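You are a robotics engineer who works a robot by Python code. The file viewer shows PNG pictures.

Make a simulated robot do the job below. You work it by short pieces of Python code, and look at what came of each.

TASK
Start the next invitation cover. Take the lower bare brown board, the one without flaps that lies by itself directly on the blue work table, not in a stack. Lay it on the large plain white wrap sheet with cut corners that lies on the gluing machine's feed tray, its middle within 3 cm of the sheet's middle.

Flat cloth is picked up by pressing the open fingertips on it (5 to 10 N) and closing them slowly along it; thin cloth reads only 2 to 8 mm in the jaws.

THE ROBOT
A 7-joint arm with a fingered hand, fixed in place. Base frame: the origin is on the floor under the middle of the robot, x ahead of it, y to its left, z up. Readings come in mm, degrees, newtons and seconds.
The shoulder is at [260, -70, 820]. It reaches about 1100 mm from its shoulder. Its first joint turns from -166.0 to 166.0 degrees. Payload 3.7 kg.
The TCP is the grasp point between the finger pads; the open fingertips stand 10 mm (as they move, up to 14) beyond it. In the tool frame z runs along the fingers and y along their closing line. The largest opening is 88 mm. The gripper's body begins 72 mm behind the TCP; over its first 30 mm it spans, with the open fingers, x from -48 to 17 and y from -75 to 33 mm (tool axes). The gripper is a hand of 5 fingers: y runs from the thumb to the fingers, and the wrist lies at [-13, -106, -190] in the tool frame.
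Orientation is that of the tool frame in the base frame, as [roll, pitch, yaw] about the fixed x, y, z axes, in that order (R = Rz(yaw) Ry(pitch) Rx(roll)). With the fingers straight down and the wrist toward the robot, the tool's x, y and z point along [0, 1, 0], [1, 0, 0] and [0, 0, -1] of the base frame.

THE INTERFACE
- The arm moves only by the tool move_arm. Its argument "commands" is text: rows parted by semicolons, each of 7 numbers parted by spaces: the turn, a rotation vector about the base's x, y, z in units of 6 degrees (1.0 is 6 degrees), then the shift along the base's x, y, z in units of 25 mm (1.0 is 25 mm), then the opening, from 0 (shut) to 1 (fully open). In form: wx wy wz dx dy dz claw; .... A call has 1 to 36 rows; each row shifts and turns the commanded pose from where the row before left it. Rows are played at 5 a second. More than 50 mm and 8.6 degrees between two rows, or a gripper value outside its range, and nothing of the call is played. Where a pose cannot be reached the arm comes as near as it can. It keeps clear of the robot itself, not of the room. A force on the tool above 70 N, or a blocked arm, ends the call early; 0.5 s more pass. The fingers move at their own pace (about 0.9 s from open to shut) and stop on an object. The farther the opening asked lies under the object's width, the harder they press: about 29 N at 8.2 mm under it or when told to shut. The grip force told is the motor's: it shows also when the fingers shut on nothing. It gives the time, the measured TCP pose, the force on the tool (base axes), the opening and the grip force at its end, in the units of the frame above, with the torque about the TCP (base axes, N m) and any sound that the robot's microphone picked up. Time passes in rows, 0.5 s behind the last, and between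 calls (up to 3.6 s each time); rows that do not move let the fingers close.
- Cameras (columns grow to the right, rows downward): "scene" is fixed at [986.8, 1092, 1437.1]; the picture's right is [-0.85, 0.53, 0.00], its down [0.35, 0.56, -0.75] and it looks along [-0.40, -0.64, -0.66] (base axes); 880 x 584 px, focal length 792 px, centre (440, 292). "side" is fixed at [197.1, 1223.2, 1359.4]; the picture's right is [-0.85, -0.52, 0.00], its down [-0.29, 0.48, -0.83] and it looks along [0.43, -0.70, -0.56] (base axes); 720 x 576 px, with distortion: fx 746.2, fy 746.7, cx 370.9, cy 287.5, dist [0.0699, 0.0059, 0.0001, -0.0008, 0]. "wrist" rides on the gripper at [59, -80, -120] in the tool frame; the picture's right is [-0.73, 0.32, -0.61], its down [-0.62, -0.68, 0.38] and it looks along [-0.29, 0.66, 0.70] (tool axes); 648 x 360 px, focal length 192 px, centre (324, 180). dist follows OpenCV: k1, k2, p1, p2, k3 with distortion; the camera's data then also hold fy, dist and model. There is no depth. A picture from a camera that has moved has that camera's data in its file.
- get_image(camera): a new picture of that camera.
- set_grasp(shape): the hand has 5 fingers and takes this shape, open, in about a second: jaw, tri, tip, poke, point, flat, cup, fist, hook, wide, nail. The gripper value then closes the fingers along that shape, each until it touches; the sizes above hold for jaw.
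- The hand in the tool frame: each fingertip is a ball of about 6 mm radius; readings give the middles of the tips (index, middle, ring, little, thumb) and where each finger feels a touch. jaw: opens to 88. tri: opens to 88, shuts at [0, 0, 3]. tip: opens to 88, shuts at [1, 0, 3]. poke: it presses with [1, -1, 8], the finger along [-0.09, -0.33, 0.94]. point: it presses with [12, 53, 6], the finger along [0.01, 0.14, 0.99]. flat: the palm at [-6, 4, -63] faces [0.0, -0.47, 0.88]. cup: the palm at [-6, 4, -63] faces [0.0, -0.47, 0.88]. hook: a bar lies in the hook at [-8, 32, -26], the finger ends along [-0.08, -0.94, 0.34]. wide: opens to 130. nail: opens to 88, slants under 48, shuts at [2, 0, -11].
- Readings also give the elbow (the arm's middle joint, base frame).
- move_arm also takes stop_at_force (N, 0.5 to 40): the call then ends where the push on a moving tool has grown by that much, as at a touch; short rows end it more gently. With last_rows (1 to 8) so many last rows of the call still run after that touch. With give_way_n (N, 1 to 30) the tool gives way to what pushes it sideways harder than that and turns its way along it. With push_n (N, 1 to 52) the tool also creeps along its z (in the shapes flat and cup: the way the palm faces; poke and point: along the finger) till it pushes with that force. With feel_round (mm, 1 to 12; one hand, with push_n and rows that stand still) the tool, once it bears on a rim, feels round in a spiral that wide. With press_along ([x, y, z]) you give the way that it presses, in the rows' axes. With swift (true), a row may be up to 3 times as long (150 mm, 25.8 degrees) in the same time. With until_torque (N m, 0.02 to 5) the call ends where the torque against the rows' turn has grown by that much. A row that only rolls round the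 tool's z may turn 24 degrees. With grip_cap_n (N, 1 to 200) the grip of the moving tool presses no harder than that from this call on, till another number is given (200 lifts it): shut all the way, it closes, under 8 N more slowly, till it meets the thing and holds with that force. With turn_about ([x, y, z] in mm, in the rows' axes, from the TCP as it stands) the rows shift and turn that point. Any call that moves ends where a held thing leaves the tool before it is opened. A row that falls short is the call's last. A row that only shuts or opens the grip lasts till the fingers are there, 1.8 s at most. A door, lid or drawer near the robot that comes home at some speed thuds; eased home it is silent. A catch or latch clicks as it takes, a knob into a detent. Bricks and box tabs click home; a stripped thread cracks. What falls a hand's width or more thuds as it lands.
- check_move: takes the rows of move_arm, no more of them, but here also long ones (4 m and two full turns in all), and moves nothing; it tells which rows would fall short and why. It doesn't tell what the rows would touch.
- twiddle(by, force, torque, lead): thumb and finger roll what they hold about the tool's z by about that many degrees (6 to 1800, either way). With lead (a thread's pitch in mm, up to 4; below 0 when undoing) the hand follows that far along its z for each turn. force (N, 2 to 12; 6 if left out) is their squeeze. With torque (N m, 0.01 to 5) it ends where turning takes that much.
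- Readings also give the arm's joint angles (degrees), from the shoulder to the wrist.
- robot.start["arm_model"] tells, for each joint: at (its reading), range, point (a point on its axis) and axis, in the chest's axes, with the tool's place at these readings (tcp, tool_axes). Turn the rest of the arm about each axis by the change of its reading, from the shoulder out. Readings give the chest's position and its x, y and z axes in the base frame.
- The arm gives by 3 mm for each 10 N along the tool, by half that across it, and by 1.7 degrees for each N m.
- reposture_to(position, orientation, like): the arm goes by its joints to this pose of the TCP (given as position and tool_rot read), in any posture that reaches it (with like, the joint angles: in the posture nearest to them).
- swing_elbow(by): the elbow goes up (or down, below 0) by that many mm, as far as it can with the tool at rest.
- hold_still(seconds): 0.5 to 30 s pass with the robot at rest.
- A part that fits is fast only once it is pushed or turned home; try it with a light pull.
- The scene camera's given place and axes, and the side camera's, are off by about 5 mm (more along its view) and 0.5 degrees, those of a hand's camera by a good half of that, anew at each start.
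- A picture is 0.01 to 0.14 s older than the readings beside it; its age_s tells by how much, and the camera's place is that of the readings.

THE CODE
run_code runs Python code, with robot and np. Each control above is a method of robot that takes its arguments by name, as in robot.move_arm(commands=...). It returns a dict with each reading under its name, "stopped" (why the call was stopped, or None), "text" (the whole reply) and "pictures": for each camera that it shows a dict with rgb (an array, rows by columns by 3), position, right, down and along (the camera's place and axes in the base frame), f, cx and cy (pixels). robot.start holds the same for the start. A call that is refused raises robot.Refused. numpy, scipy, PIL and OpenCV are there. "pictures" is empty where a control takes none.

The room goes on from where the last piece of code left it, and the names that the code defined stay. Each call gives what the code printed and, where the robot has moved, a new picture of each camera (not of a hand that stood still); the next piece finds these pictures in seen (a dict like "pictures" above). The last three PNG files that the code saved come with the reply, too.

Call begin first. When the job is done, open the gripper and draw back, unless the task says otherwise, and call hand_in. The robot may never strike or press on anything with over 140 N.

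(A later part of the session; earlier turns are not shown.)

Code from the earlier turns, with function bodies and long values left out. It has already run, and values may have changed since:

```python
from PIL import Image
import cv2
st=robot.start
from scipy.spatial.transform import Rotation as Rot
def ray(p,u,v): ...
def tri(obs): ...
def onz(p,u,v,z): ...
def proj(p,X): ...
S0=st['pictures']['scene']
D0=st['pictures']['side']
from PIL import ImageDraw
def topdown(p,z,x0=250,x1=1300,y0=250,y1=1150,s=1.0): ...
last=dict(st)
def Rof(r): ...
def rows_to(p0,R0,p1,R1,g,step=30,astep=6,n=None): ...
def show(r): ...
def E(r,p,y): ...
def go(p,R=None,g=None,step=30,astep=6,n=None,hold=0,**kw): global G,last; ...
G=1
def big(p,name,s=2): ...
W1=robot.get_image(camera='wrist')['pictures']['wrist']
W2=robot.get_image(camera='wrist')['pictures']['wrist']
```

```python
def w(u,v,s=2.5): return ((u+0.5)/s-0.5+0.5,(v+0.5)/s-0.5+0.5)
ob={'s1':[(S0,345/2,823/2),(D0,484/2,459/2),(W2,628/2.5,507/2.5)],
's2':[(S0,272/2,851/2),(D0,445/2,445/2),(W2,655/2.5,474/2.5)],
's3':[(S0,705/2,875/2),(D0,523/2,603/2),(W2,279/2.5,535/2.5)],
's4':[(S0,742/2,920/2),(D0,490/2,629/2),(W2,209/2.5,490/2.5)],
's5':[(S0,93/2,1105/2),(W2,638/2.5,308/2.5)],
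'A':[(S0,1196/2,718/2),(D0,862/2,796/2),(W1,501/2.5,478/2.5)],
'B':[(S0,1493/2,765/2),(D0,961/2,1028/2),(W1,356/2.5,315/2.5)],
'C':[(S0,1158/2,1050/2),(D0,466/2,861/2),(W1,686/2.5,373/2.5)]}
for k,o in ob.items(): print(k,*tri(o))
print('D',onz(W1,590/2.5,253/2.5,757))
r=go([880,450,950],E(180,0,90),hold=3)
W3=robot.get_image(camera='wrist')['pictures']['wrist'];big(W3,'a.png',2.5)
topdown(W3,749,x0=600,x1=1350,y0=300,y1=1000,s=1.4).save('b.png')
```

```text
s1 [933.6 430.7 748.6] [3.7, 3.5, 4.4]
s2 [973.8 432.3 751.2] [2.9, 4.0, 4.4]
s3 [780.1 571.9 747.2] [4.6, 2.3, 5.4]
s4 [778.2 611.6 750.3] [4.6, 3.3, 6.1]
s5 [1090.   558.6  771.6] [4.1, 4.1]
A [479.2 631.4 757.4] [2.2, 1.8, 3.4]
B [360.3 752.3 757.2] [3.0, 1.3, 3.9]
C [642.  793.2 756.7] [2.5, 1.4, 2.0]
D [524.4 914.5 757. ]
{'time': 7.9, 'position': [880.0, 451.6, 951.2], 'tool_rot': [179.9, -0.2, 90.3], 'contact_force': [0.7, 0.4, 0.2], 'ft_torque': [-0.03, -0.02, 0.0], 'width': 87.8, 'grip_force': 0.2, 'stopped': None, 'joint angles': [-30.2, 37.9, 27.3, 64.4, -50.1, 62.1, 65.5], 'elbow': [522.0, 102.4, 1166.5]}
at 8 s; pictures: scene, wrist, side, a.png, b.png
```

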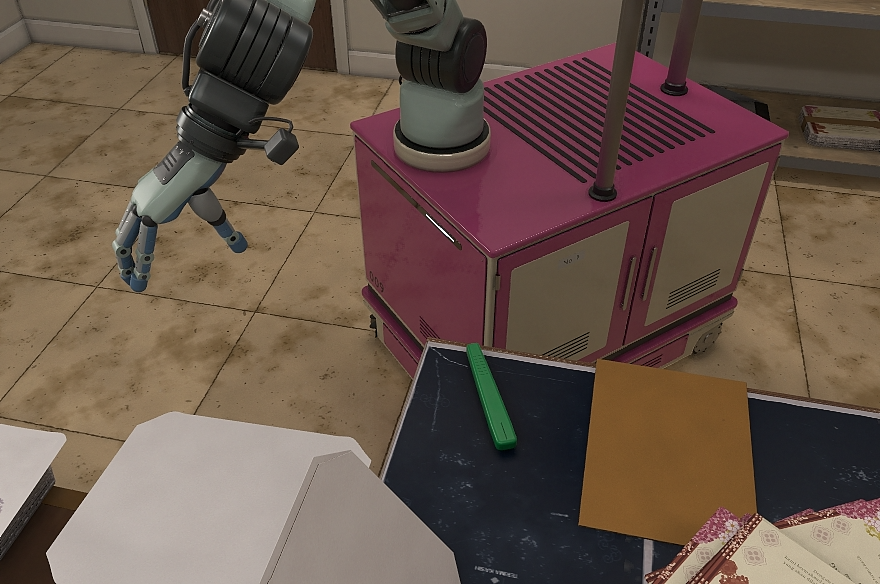

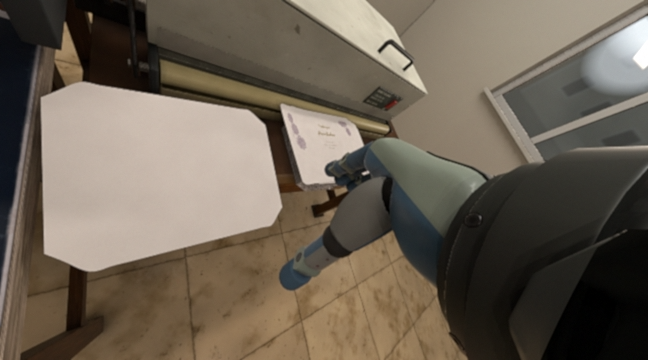

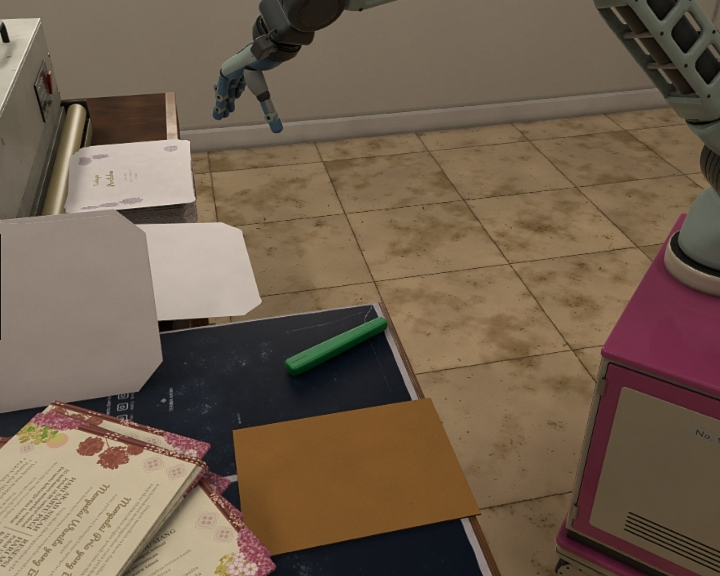

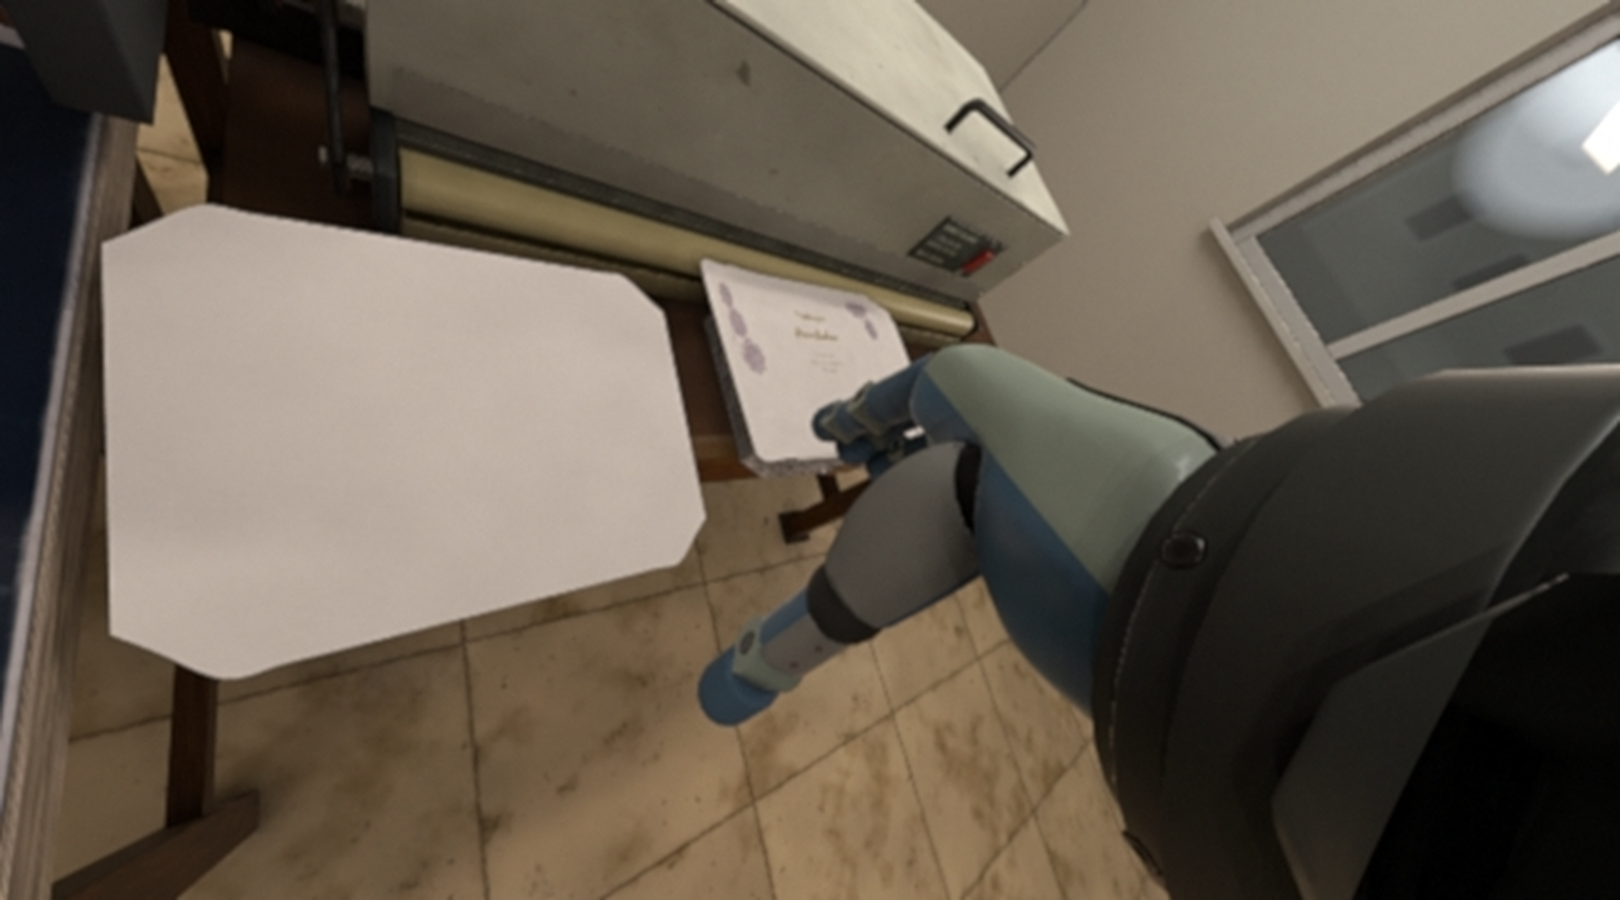

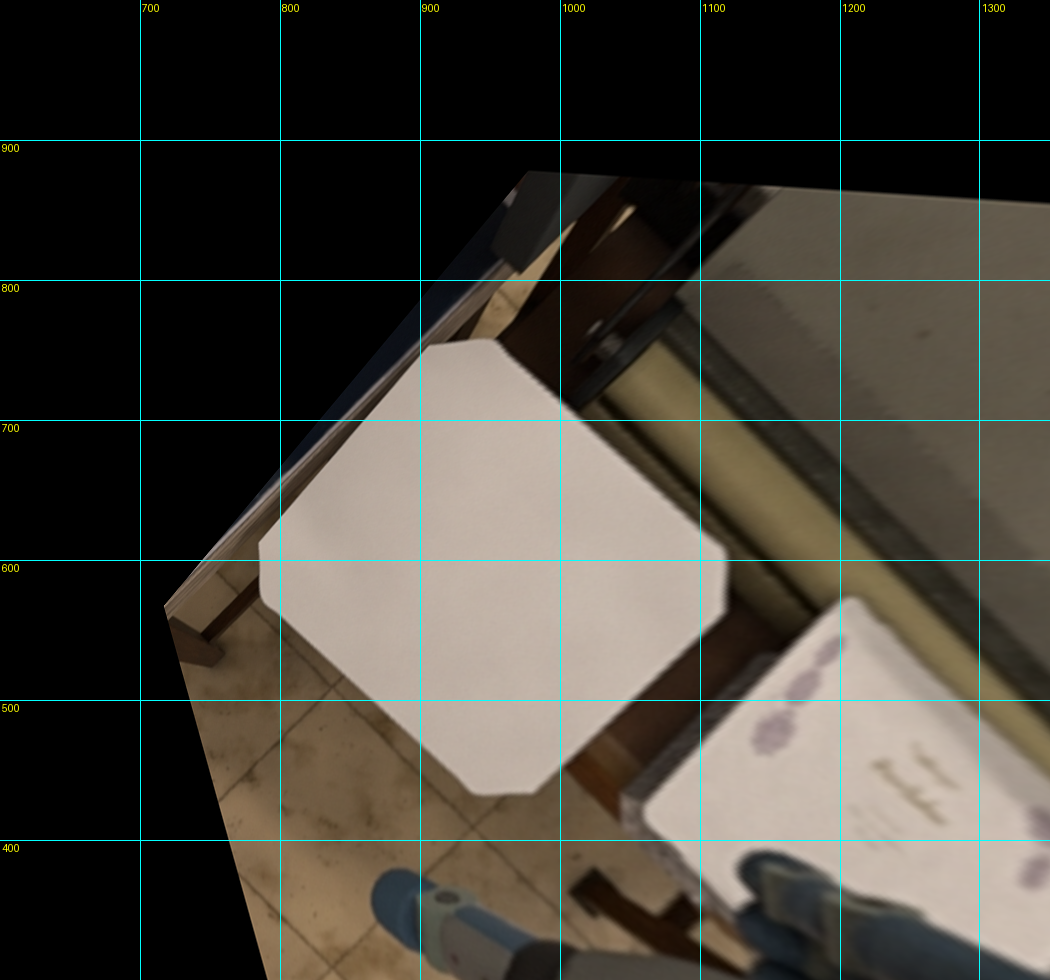

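```python
am=st['arm_model'];CH=np.array(st['chest position']);CA=np.array(st['chest axes']).T
def fk(q):
    T=np.eye(4);pts=[]
    for i in range(7):
        a=np.array(am['axis'][i]);p=np.array(am['point'][i])
        pts.append((T@np.r_[p,1])[:3])
        Ri=Rot.from_rotvec(a/np.linalg.norm(a)*np.radians(q[i]-am['at'][i])).as_matrix()
        Ti=np.eye(4);Ti[:3,:3]=Ri;Ti[:3,3]=p-Ri@p;T=T@Ti
    tcp=(T@np.r_[am['tcp'],1])[:3];R=T[:3,:3]@np.array(am['tool_axes']).T
    return CH+CA@tcp,Rot.from_matrix(CA@R),np.array([CH+CA@p for p in pts])
print(fk(last['joint angles'])[0],last['position'])
from scipy.optimize import least_squares
rng=np.array(am['range'])
def ik(p,R,q0,wq=0.02):
    q0=np.array(q0,float)
    def f(q):
        P,RR,_=fk(q);return np.r_[P-p,(RR*R.inv()).as_rotvec(degrees=True)*5,wq*(q-q0)]
    s=least_squares(f,np.clip(q0,rng[:,0]+1,rng[:,1]-1),bounds=(rng[:,0],rng[:,1]))
    return s.x,np.linalg.norm(s.fun[:6])
def Rlev(az,thumb_up,down=0):
    z=np.array([np.cos(np.radians(az))*np.cos(np.radians(down)),np.sin(np.radians(az))*np.cos(np.radians(down)),-np.sin(np.radians(down))])
    up=np.array([0,0,1.]);y=up-z*(up@z);y/=np.linalg.norm(y)
    if thumb_up:y=-y
    return Rot.from_matrix(np.stack([np.cross(y,z),y,z],1))
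for nm,p,az in [('pick',[411,686,757],45),('place',[845,488,752],47)]:
    for tu in (0,1):
        for q0 in ([last['joint angles']] if not tu else [[-60,30,0,90,0,30,-150],[-60,30,0,90,0,30,150]]):
            q,e=ik(np.array(p),Rlev(az,tu),q0);print(nm,tu,q,round(e,1),fk(q)[2][[3,5,6]].round().tolist())
        print(robot.check_move(commands=';'.join(rows_to(last['position'],Rof(last),p,Rlev(az,tu),1,step=60,astep=12)))['text'])
```

```text
[877.3 452.  952.5] [880.0, 451.6, 951.2]
pick 0 [ -77.6   60.6   13.6   99.  -155.7  115.   155.5] 0.0 [[342.0, 348.0, 1014.0], [286.0, 543.0, 651.0], [325.0, 582.0, 693.0]]
every row is in reach
fingertips at the last pose, as now bent (base frame): [[407.0, 690.0, 807.0], [418.0, 681.0, 808.0], [426.0, 669.0, 808.0], [424.0, 649.0, 806.0], [410.0, 686.0, 708.0]]
pick 1 [-125.6   54.3  -55.    99.7    7.6    4.5 -132. ] 0.0 [[59.0, 269.0, 1073.0], [268.0, 561.0, 863.0], [307.0, 600.0, 821.0]]
pick 1 [-85.   40.1   6.   99.7  83.4 -37.1 125.6] 0.0 [[285.0, 261.0, 1150.0], [268.0, 561.0, 863.0], [307.0, 600.0, 821.0]]
would fall short: row 11, 12, 13 (row 11: the arm would meet the robot's body; short by 36.0 mm and 10.0 degrees; another posture of the arm reaches the last pose)
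fingertips at the last pose, as now bent (base frame): [[414.0, 683.0, 709.0], [405.0, 694.0, 708.0], [393.0, 702.0, 708.0], [372.0, 700.0, 710.0], [410.0, 686.0, 808.0]]
place 0 [ -50.3   59.8   -1.5   97.1 -164.   102.9  172. ] 90.4 [[532.0, 255.0, 1019.0], [669.0, 403.0, 655.0], [717.0, 432.0, 695.0]]
every row is in reach
fingertips at the last pose, as now bent (base frame): [[841.0, 492.0, 802.0], [852.0, 483.0, 803.0], [860.0, 472.0, 803.0], [859.0, 451.0, 801.0], [844.0, 488.0, 703.0]]
place 1 [ -46.9   39.3   -4.2  102.1  -16.7  -15.1 -163.8] 0.0 [[486.0, 167.0, 1155.0], [706.0, 358.0, 858.0], [745.0, 399.0, 816.0]]
place 1 [-36.9  39.6   9.4 102.1   5.5 -14.4 168.2] 0.0 [[519.0, 133.0, 1153.0], [706.0, 358.0, 858.0], [745.0, 399.0, 816.0]]
every row is in reach
fingertips at the last pose, as now bent (base frame): [[848.0, 486.0, 704.0], [839.0, 496.0, 703.0], [827.0, 503.0, 703.0], [806.0, 501.0, 705.0], [844.0, 489.0, 803.0]]
at 8 s; pictures: scene, wrist, side
```

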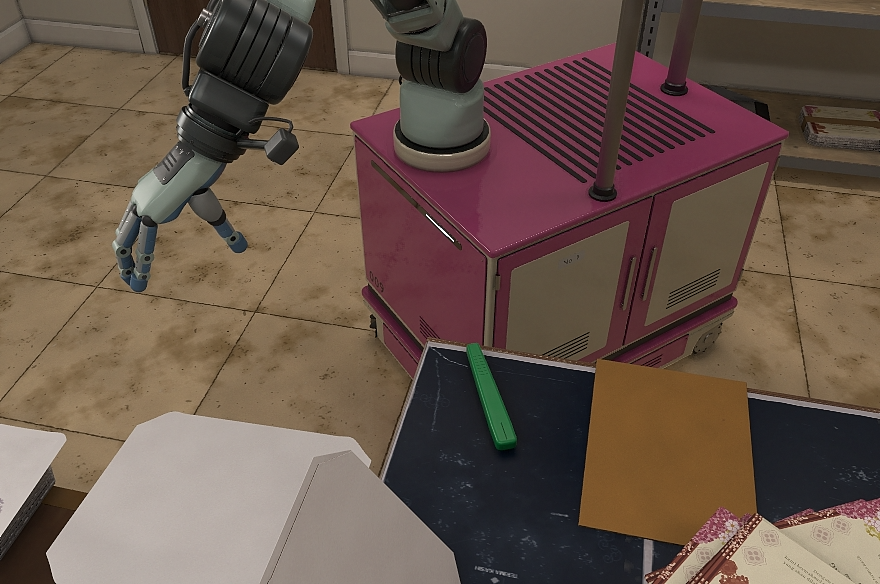

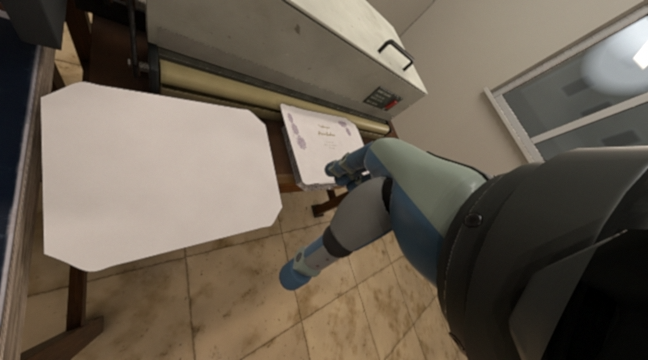

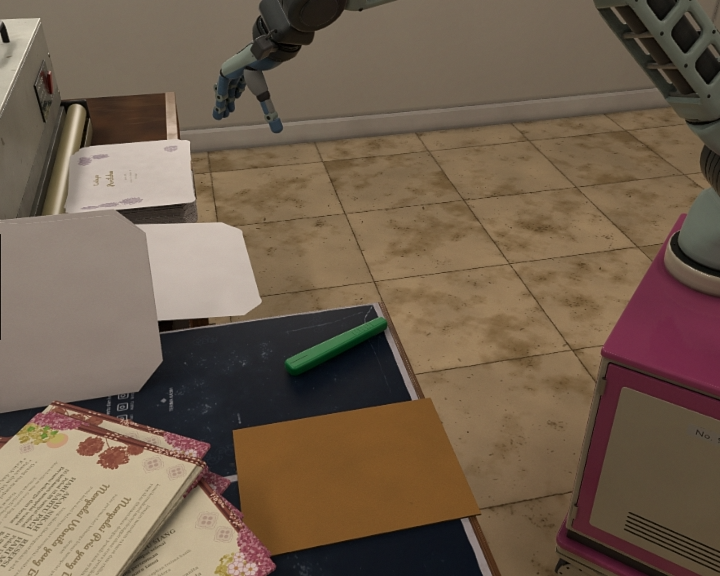

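```python
r=go([760,380,950],Rlev(47,0,60),hold=1)
r=go([750,380,840],Rlev(47,0,10),hold=3,astep=4)
W4=robot.get_image(camera='wrist')['pictures']['wrist'];big(W4,'a.png',2.5);print(W4['position'])
```

```text
{'time': 10.6, 'position': [759.5, 379.9, 949.3], 'tool_rot': [150.0, -0.1, 137.1], 'contact_force': [0.4, 0.7, 0.0], 'ft_torque': [0.0, 0.02, 0.03], 'width': 87.8, 'grip_force': 0.1, 'stopped': None, 'joint angles': [11.6, 18.4, 59.6, 115.1, -154.0, 13.5, 140.0], 'elbow': [431.7, -68.3, 1256.9]}
{'time': 12.8, 'position': [755.8, 380.4, 903.8], 'tool_rot': [128.7, 0.0, 136.9], 'contact_force': [-0.5, 0.2, 0.8], 'ft_torque': [0.01, 0.01, -0.01], 'width': 87.8, 'grip_force': 0.1, 'stopped': None, 'joint angles': [21.9, 68.9, 94.6, 126.5, -164.0, 57.2, 99.3], 'elbow': [679.6, -193.5, 991.7]}
[614.1 316.2 918.3]
at 13 s; pictures: scene, wrist, side, a.png
```

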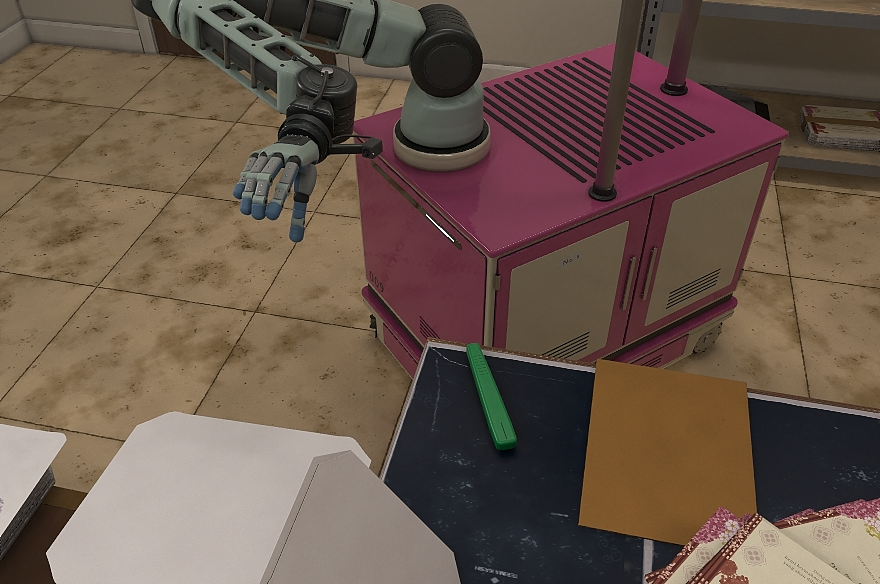

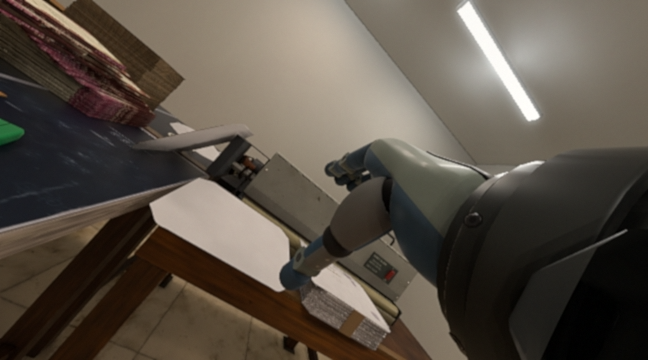

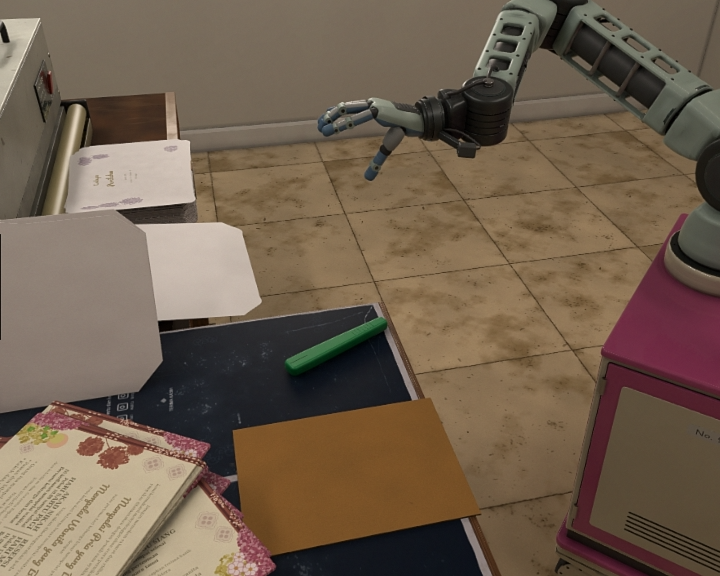

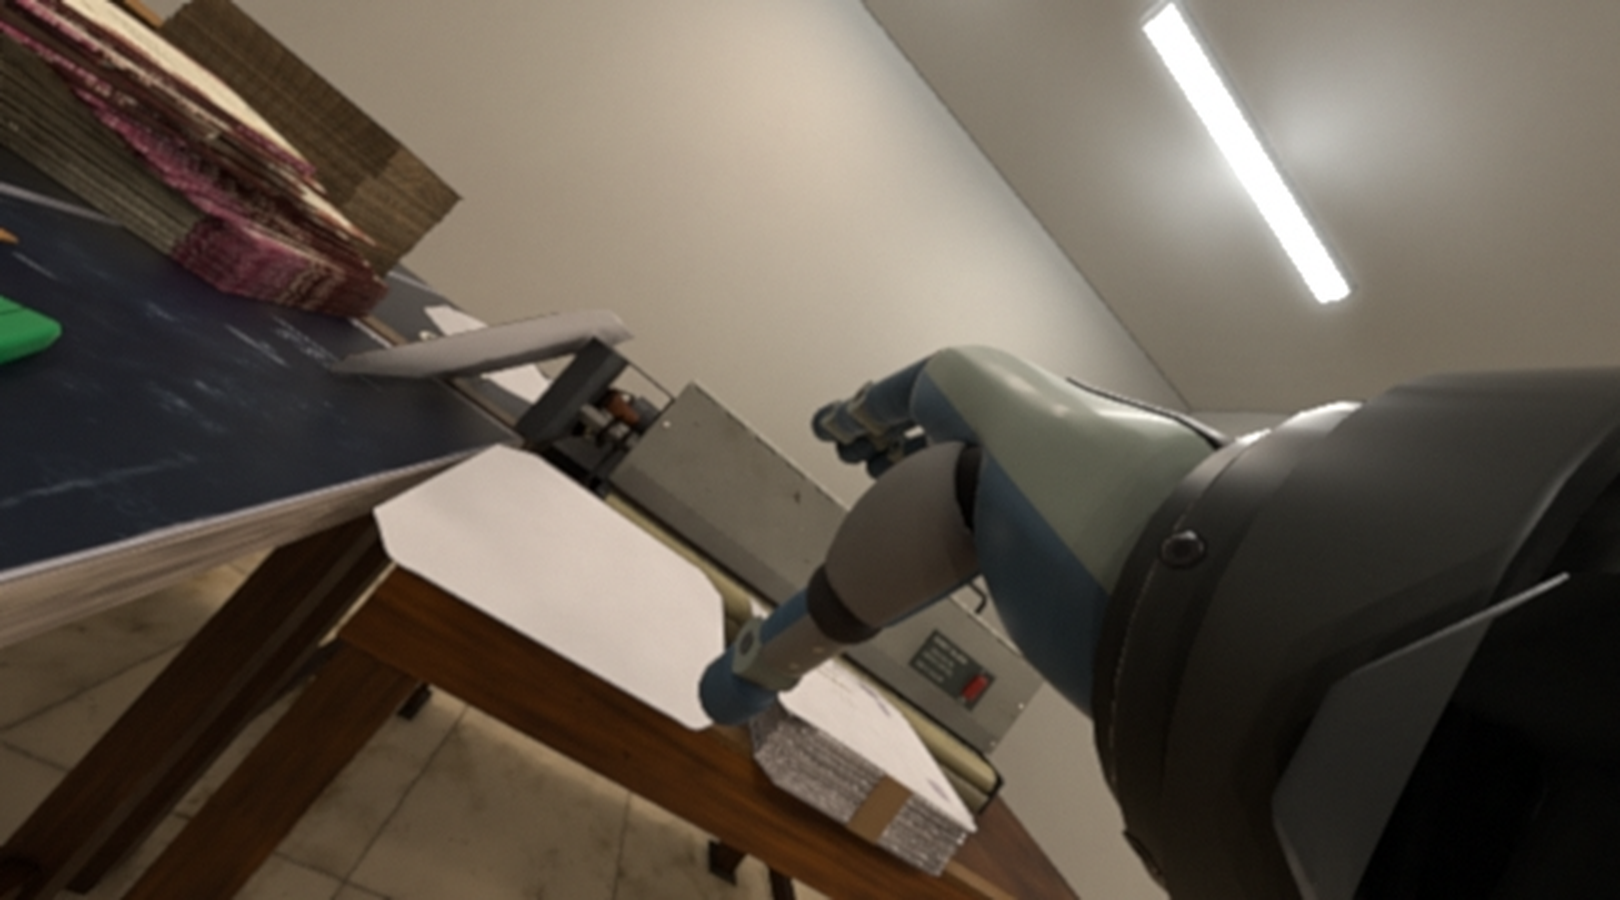

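```python
print(last['text'])
ob={'s3':[(S0,705/2,875/2),(D0,523/2,603/2),(W2,279/2.5,535/2.5),(W3,230/2.5,681/2.5),(W4,388/2.5,556/2.5)],
's4':[(S0,742/2,920/2),(D0,490/2,629/2),(W2,209/2.5,490/2.5),(W3,111/2.5,634/2.5),(W4,374/2.5,510/2.5)],
's1':[(S0,345/2,823/2),(D0,484/2,459/2),(W2,628/2.5,507/2.5),(W3,678/2.5,565/2.5),(W4,693/2.5,730/2.5)],
's5':[(S0,93/2,1105/2),(W2,638/2.5,308/2.5),(W3,663/2.5,310/2.5),(W4,722/2.5,600/2.5)],
's6':[(W2,604/2.5,275/2.5),(W3,622/2.5,274/2.5),(W4,704/2.5,572/2.5)],
's7':[(W2,296/2.5,206/2.5),(W3,208/2.5,204/2.5),(W4,535/2.5,453/2.5)],
's8':[(W2,228/2.5,231/2.5),(W3,102/2.5,243/2.5),(W4,497/2.5,445/2.5)]}
for k,o in ob.items(): print(k,*tri(o))
rs=np.random.default_rng(0)
def margin(q): return np.min(np.minimum(q-rng[:,0],rng[:,1]-q))
for nm,p,az in [('pick',[411,686,757],45),('place',[845,488,752],47)]:
    for q0 in ([-30,80,90,100,0,-70,-80],[-50,60,45,100,10,-90,-40],[-80,60,0,100,10,-100,0],[-110,70,-60,100,0,-90,50],[-110,90,-90,100,0,-60,80]):
        q,e=ik(np.array(p),Rlev(az,0),q0);print(nm,q,round(e,1),round(margin(q)),fk(q)[2][[3,5]].round().tolist())
```

```text
time: 12.8
position: [755.8, 380.4, 903.8]
tool_rot: [128.7, 0.0, 136.9]
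contact_force: [-0.5, 0.2, 0.8]
ft_torque: [0.01, 0.01, -0.01]
width: 87.8
grip_force: 0.1
shape: jaw
fingertips: [[4.9, 48.9, 2.3], [-9.5, 49.9, 2.1], [-23.2, 50.0, -0.2], [-35.8, 47.8, -16.5], [0.2, -49.4, 0.6]]
joint angles: [21.9, 68.9, 94.6, 126.5, -164.0, 57.2, 99.3]
elbow: [679.6, -193.5, 991.7]
out of reach, approached as far as the arm can: row 6 (row 6: joint 5 at its end (1 is at the shoulder); short by 5.0 mm and 2.0 degrees)
joints allow a turn about the tool's z of: [100.0, -320.0]
chest position: [260.6, 0.4, 820.1]
chest axes: [[1.0, -0.0001, -0.0013], [0.0001, 1.0, 0.0002], [0.0013, -0.0002, 1.0]]
s3 [781.5 572.2 748.4] [5.7, 3.6, 4.1, 5.1, 2.9]
s4 [780.  611.9 751.5] [6.0, 4.9, 4.4, 4.6, 2.2]
s1 [933.9 431.9 749.6] [3.6, 4.5, 3.8, 2.7, 1.5]
s5 [1091.   558.5  772.9] [5.6, 2.8, 2.8, 1.1]
s6 [1089.   597.1  779.1] [0.7, 0.3, 0.9]
s7 [934.4 734.2 781.6] [2.2, 3.9, 6.1]
s8 [895.7 734.5 774.8] [1.7, 2.0, 3.5]
pick [ -43.5   90.9   69.2   99.   -37.8 -108.6  -78.1] 0.0 6 [[571.0, 279.0, 798.0], [286.0, 543.0, 651.0]]
pick [ -77.6   60.6   13.5   99.    24.3 -115.   -24.5] 0.0 0 [[342.0, 348.0, 1014.0], [286.0, 543.0, 651.0]]
pick [ -84.5   59.6    4.2   99.    31.9 -111.8  -18. ] 0.0 3 [[298.0, 352.0, 1020.0], [286.0, 543.0, 651.0]]
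pick [-114.7   68.   -37.7   99.    60.5  -88.7    4. ] 0.0 26 [[98.0, 344.0, 964.0], [286.0, 543.0, 651.0]]
pick [-128.2   83.3  -60.9   99.    75.9  -67.9   12.5] 0.0 35 [[1.0, 318.0, 854.0], [286.0, 543.0, 651.0]]
place [  0.4  87.4  64.8  97.5 -52.2 -77.9 -44.9] 0.0 31 [[727.0, -35.0, 823.0], [725.0, 341.0, 646.0]]
place [ -24.3   63.6   23.6   97.5  -22.  -101.1  -15.1] 0.0 14 [[650.0, 124.0, 993.0], [725.0, 341.0, 646.0]]
place [ -51.8   61.6  -14.1   97.5    6.  -104.9   12.6] 0.0 10 [[534.0, 261.0, 1006.0], [725.0, 341.0, 646.0]]
place [-77.   77.3 -52.1  97.5  36.1 -93.3  42.4] 0.0 22 [[395.0, 371.0, 898.0], [725.0, 341.0, 646.0]]
place [-87.2  98.2 -76.   97.5  54.7 -74.7  60.6] 0.0 20 [[323.0, 387.0, 744.0], [725.0, 341.0, 646.0]]
at 13 s; pictures: none, as the robot has not moved
```

```python
def chk(p,R,g=1,**k):
    t=robot.check_move(commands=';'.join(rows_to(last['position'],Rof(last),p,R,g,**k)))['text'];print(t);return t.startswith('every row')
if chk([800,390,700],Rlev(47,0,50)):
    r=go([800,390,700],Rlev(47,0,50),hold=3,step=20)
    W5=robot.get_image(camera='wrist')['pictures']['wrist'];big(W5,'a.png',2.5);print(W5['position'])
```

```text
every row is in reach
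fingertips at the last pose, as now bent (base frame): [[822.0, 421.0, 731.0], [833.0, 413.0, 731.0], [842.0, 402.0, 733.0], [844.0, 384.0, 744.0], [774.0, 362.0, 668.0]]
{'time': 15.9, 'position': [798.8, 389.5, 701.3], 'tool_rot': [140.9, 0.0, 137.7], 'contact_force': [-0.4, -0.4, -1.1], 'ft_torque': [0.06, -0.01, 0.02], 'width': 87.8, 'grip_force': 0.0, 'stopped': None, 'joint angles': [16.1, 117.9, 105.8, 120.5, -163.7, 61.9, 49.4], 'elbow': [672.1, -147.9, 612.5]}
[663.4 327.9 746.3]
at 16 s; pictures: scene, wrist, side, a.png
```

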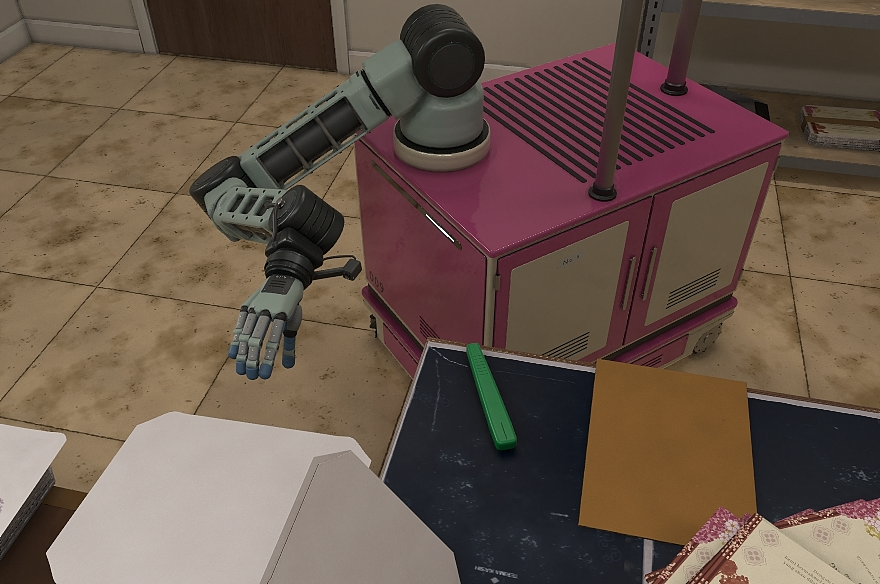

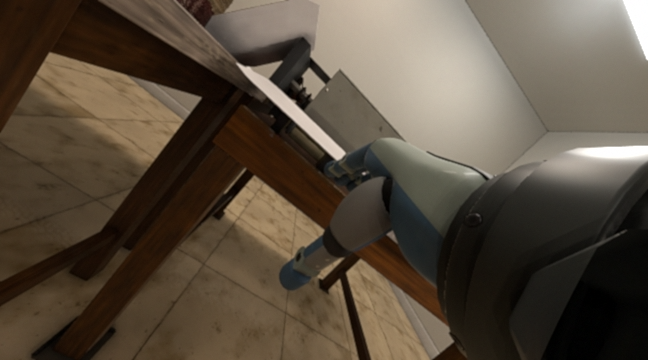

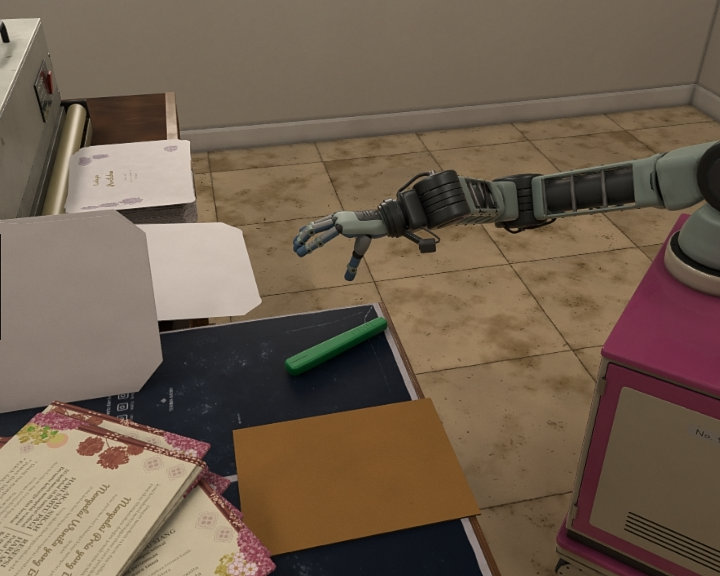

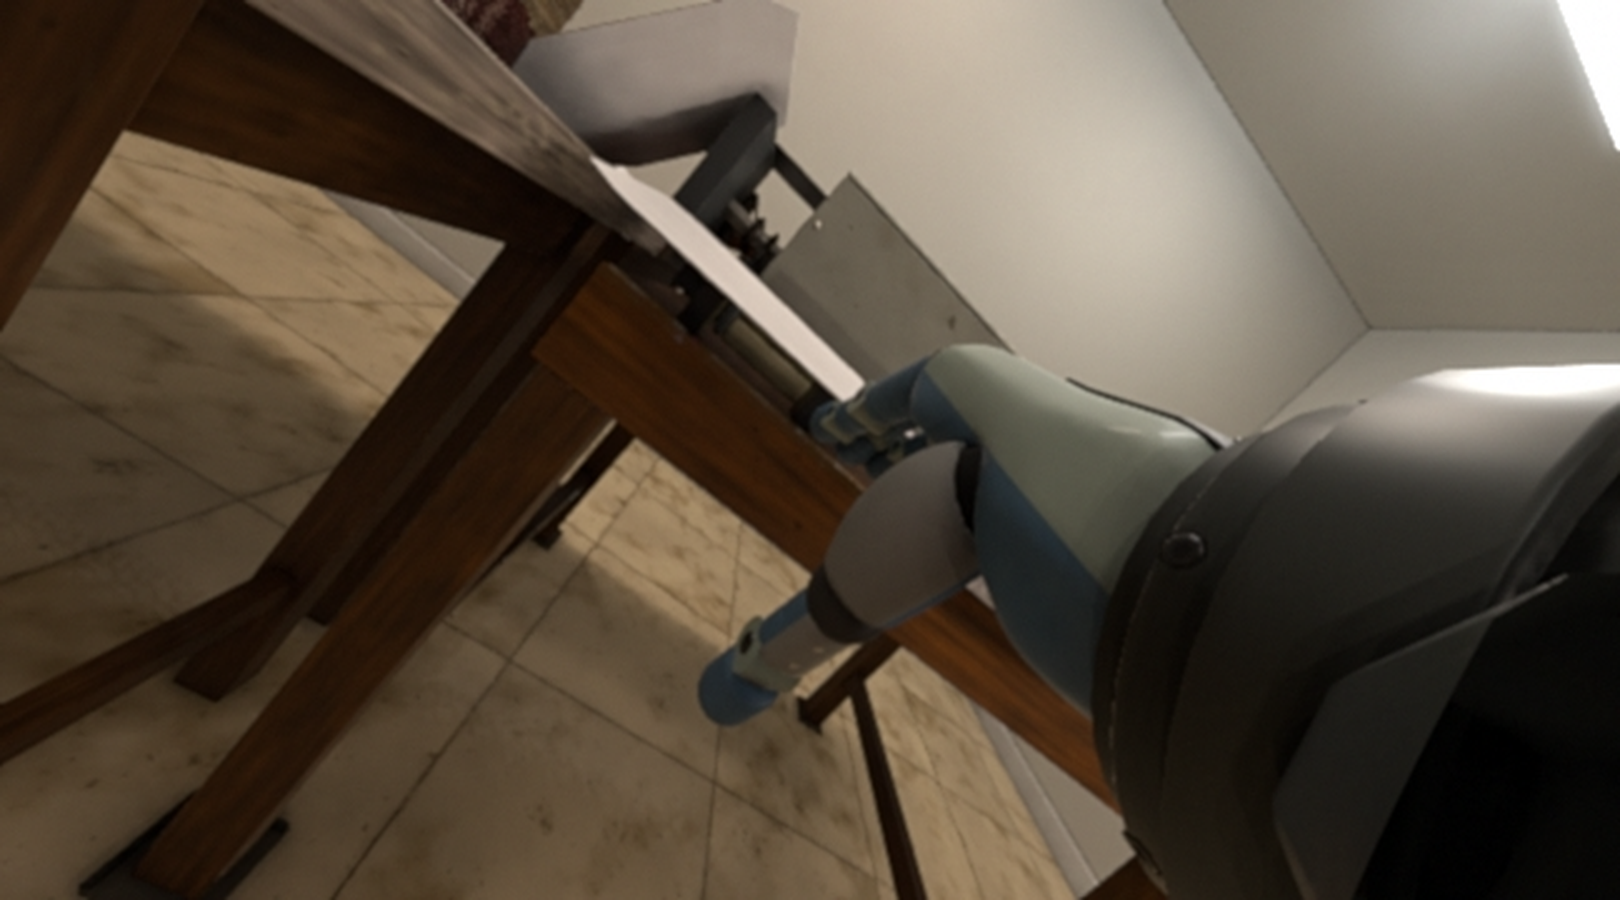

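```python
def crop(p,box,name,s=6,gamma=1):
    a=p['rgb'][box[1]:box[3],box[0]:box[2]].astype(float)/255
    im=Image.fromarray((a**gamma*255).astype(np.uint8));im.resize((int(im.width*s),int(im.height*s)),Image.BICUBIC).save(name)
crop(W5,(200,30,400,210),'a.png',6,0.55)
if chk([830,350,665],Rlev(47,0,58)):
    r=go([830,350,665],Rlev(47,0,58),hold=3,step=20)
    W6=robot.get_image(camera='wrist')['pictures']['wrist'];crop(W6,(150,0,420,210),'b.png',5,0.55);print(W6['position'])
```

```text
every row is in reach
fingertips at the last pose, as now bent (base frame): [[856.0, 384.0, 690.0], [867.0, 375.0, 690.0], [876.0, 365.0, 692.0], [878.0, 348.0, 705.0], [802.0, 320.0, 637.0]]
{'time': 17.3, 'position': [829.8, 350.2, 665.1], 'tool_rot': [147.1, 0.0, 136.5], 'contact_force': [0.0, 1.1, -0.2], 'ft_torque': [-0.03, 0.0, 0.03], 'width': 87.8, 'grip_force': 0.0, 'stopped': None, 'joint angles': [22.8, 106.0, 94.6, 118.3, -158.3, 56.2, 59.9], 'elbow': [687.4, -206.0, 695.7]}
[695.1 296.1 724.1]
at 17 s; pictures: scene, wrist, side, a.png, b.png
```

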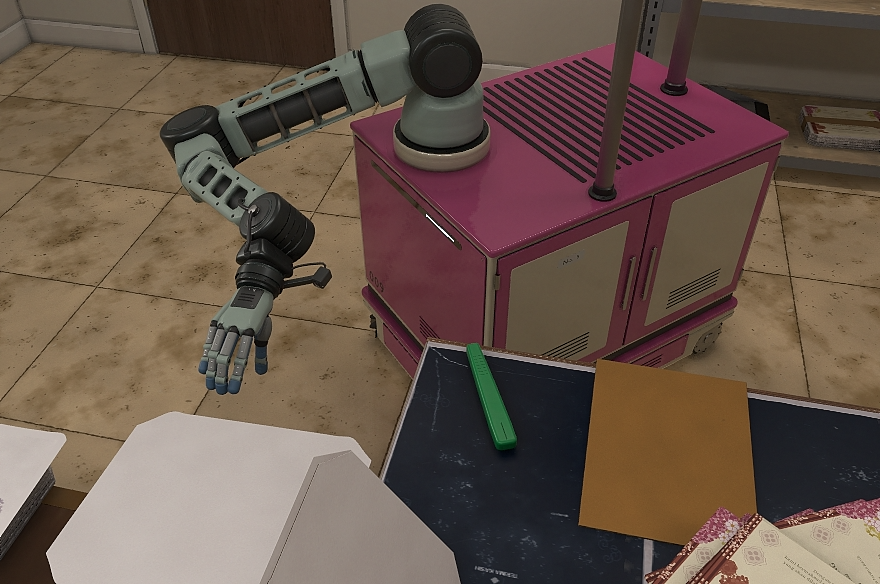

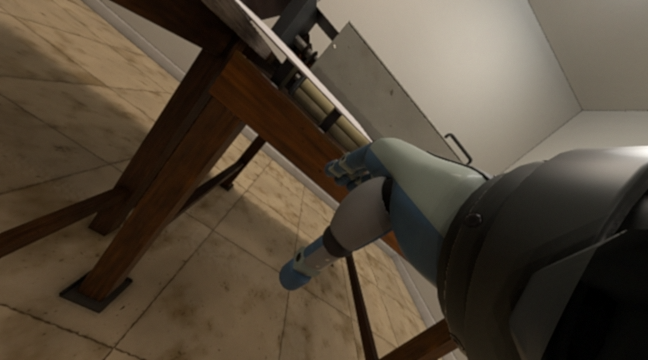

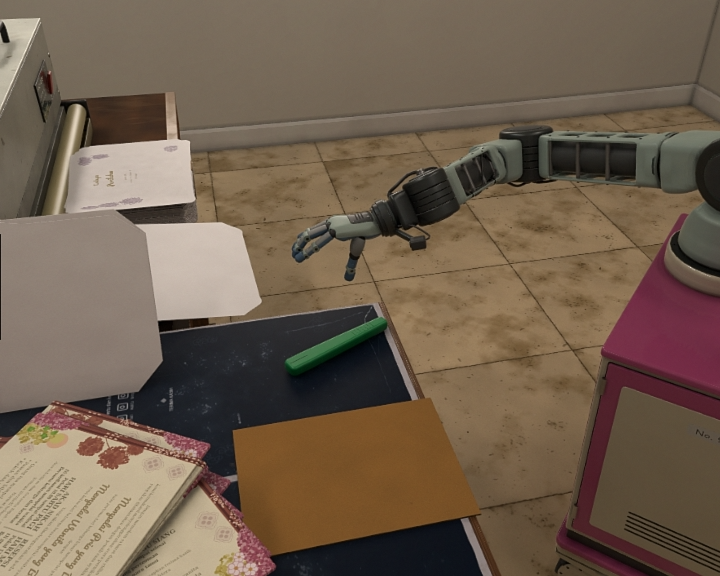

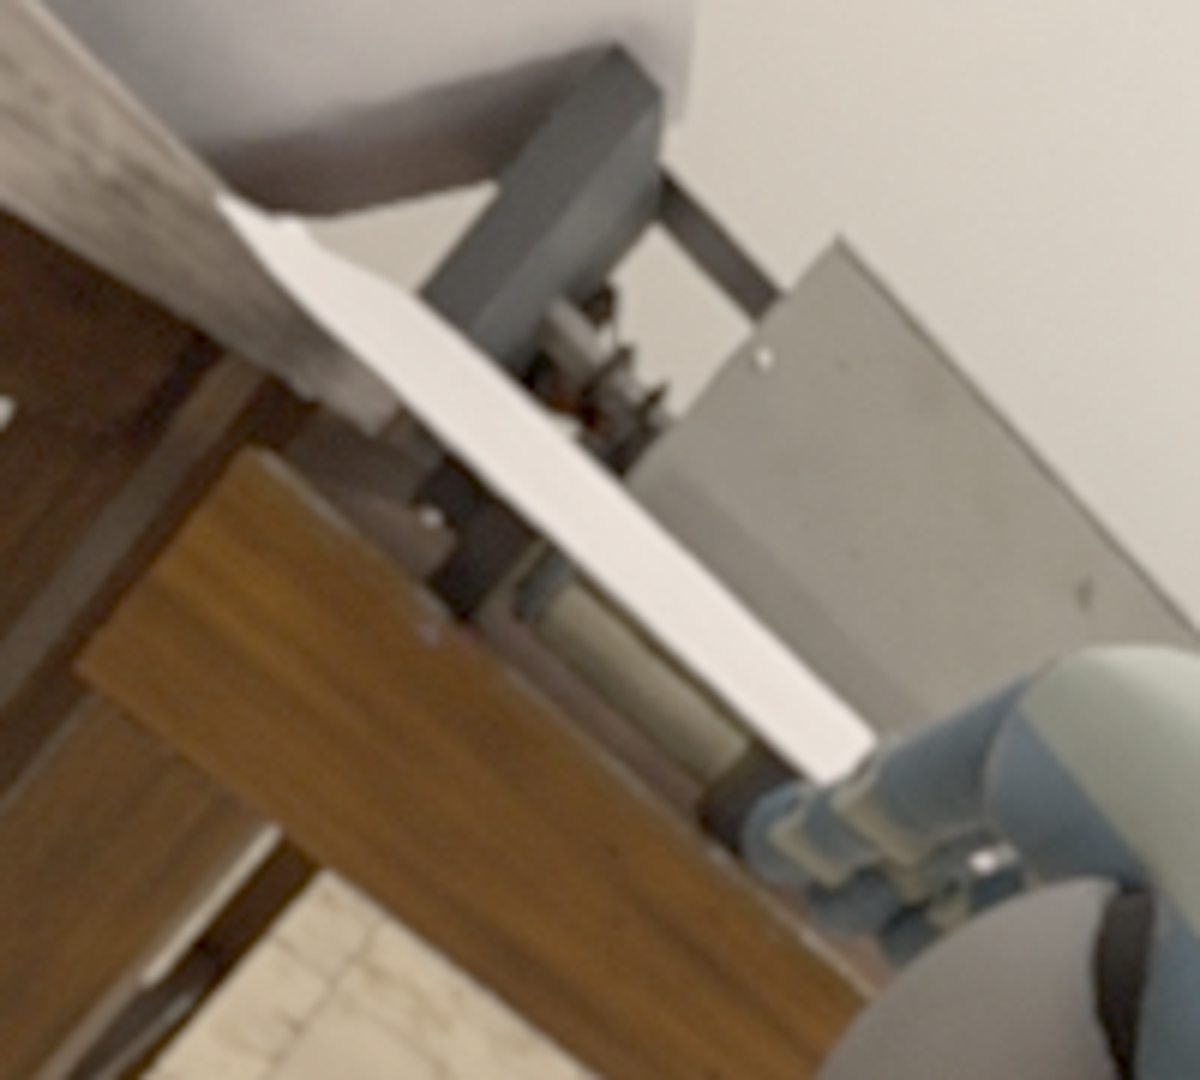

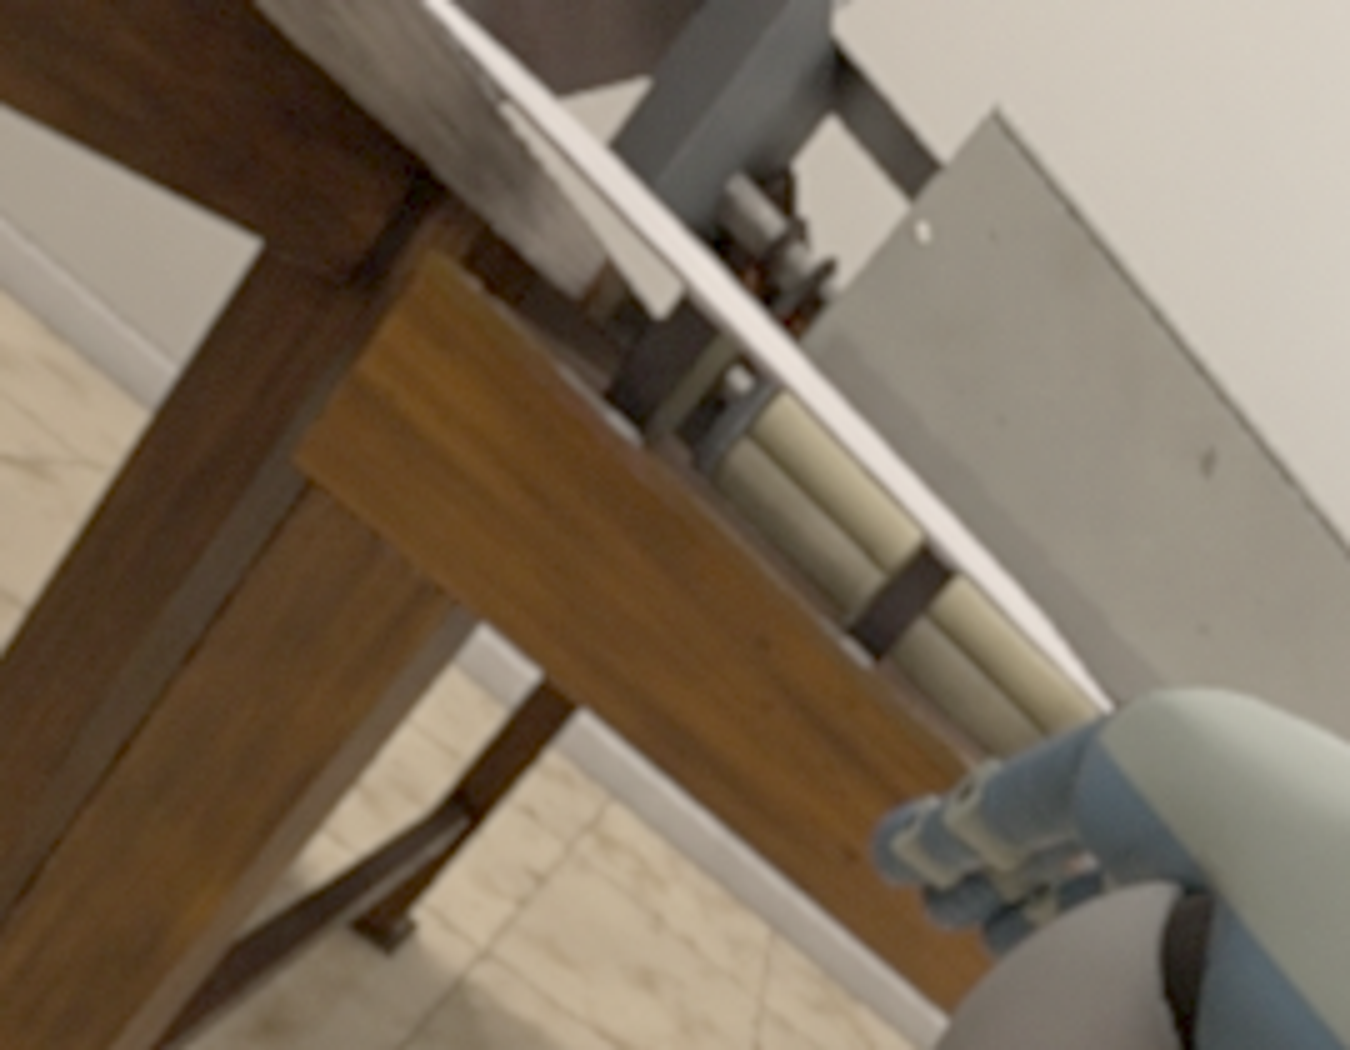

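```python
print('pole',onz(S0,603,192,660),onz(S0,674,88,660),'cart corner',tri([(S0,492,253),(D0,603,348)]))
print('stack low corner',onz(W1,742/2.5,338/2.5,755))
r=go([790,300,800],Rlev(47,0,65),step=25)
r=go([760,330,1000],Rlev(47,0,80),step=25,hold=1)
q,e=ik(np.array([560,480,1030]),E(180,0,135),[-40,20,30,90,-20,50,20]);print(q,e)
r=robot.reposture_to(position=[560,480,1030],orientation=[180,0,135],like=[float(v) for v in q]);last=r;show(r)
```

```text
pole [130.4 260.2 660. ] [-257.9   38.9  660. ] cart corner (array([365.5, 260.8, 624.3]), [1.1, 1.1])
stack low corner [722.9 877.4 755. ]
{'time': 19.1, 'position': [789.4, 300.2, 799.4], 'tool_rot': [154.9, 0.2, 136.8], 'contact_force': [-0.5, -0.1, 0.0], 'ft_torque': [-0.03, 0.01, 0.02], 'width': 87.8, 'grip_force': 0.1, 'stopped': None, 'joint angles': [26.3, 89.9, 105.2, 124.1, -131.9, 64.6, 58.3], 'elbow': [695.6, -241.0, 828.8]}
{'time': 21.5, 'position': [760.1, 330.5, 1001.9], 'tool_rot': [170.2, 0.0, 137.0], 'contact_force': [-0.5, -0.3, 0.5], 'ft_torque': [-0.01, 0.01, 0.02], 'width': 87.8, 'grip_force': 0.2, 'stopped': None, 'joint angles': [16.9, 69.2, 118.6, 102.5, -96.0, 78.6, 46.3], 'elbow': [684.8, -160.3, 1008.3]}
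[-39.9   9.3  27.   95.  -23.9  43.6  32.9] 0.00313510335510691
{'time': 25.8, 'position': [559.6, 480.2, 1029.6], 'tool_rot': [-179.7, 0.0, 134.7], 'contact_force': [0.2, -0.9, -0.4], 'ft_torque': [0.04, 0.02, 0.0], 'width': 87.8, 'grip_force': 0.1, 'stopped': None, 'joint angles': [-37.9, 9.5, 29.5, 94.9, -24.6, 44.2, 33.6], 'elbow': [336.3, 16.8, 1274.0]}
at 26 s; pictures: scene, wrist, side
```

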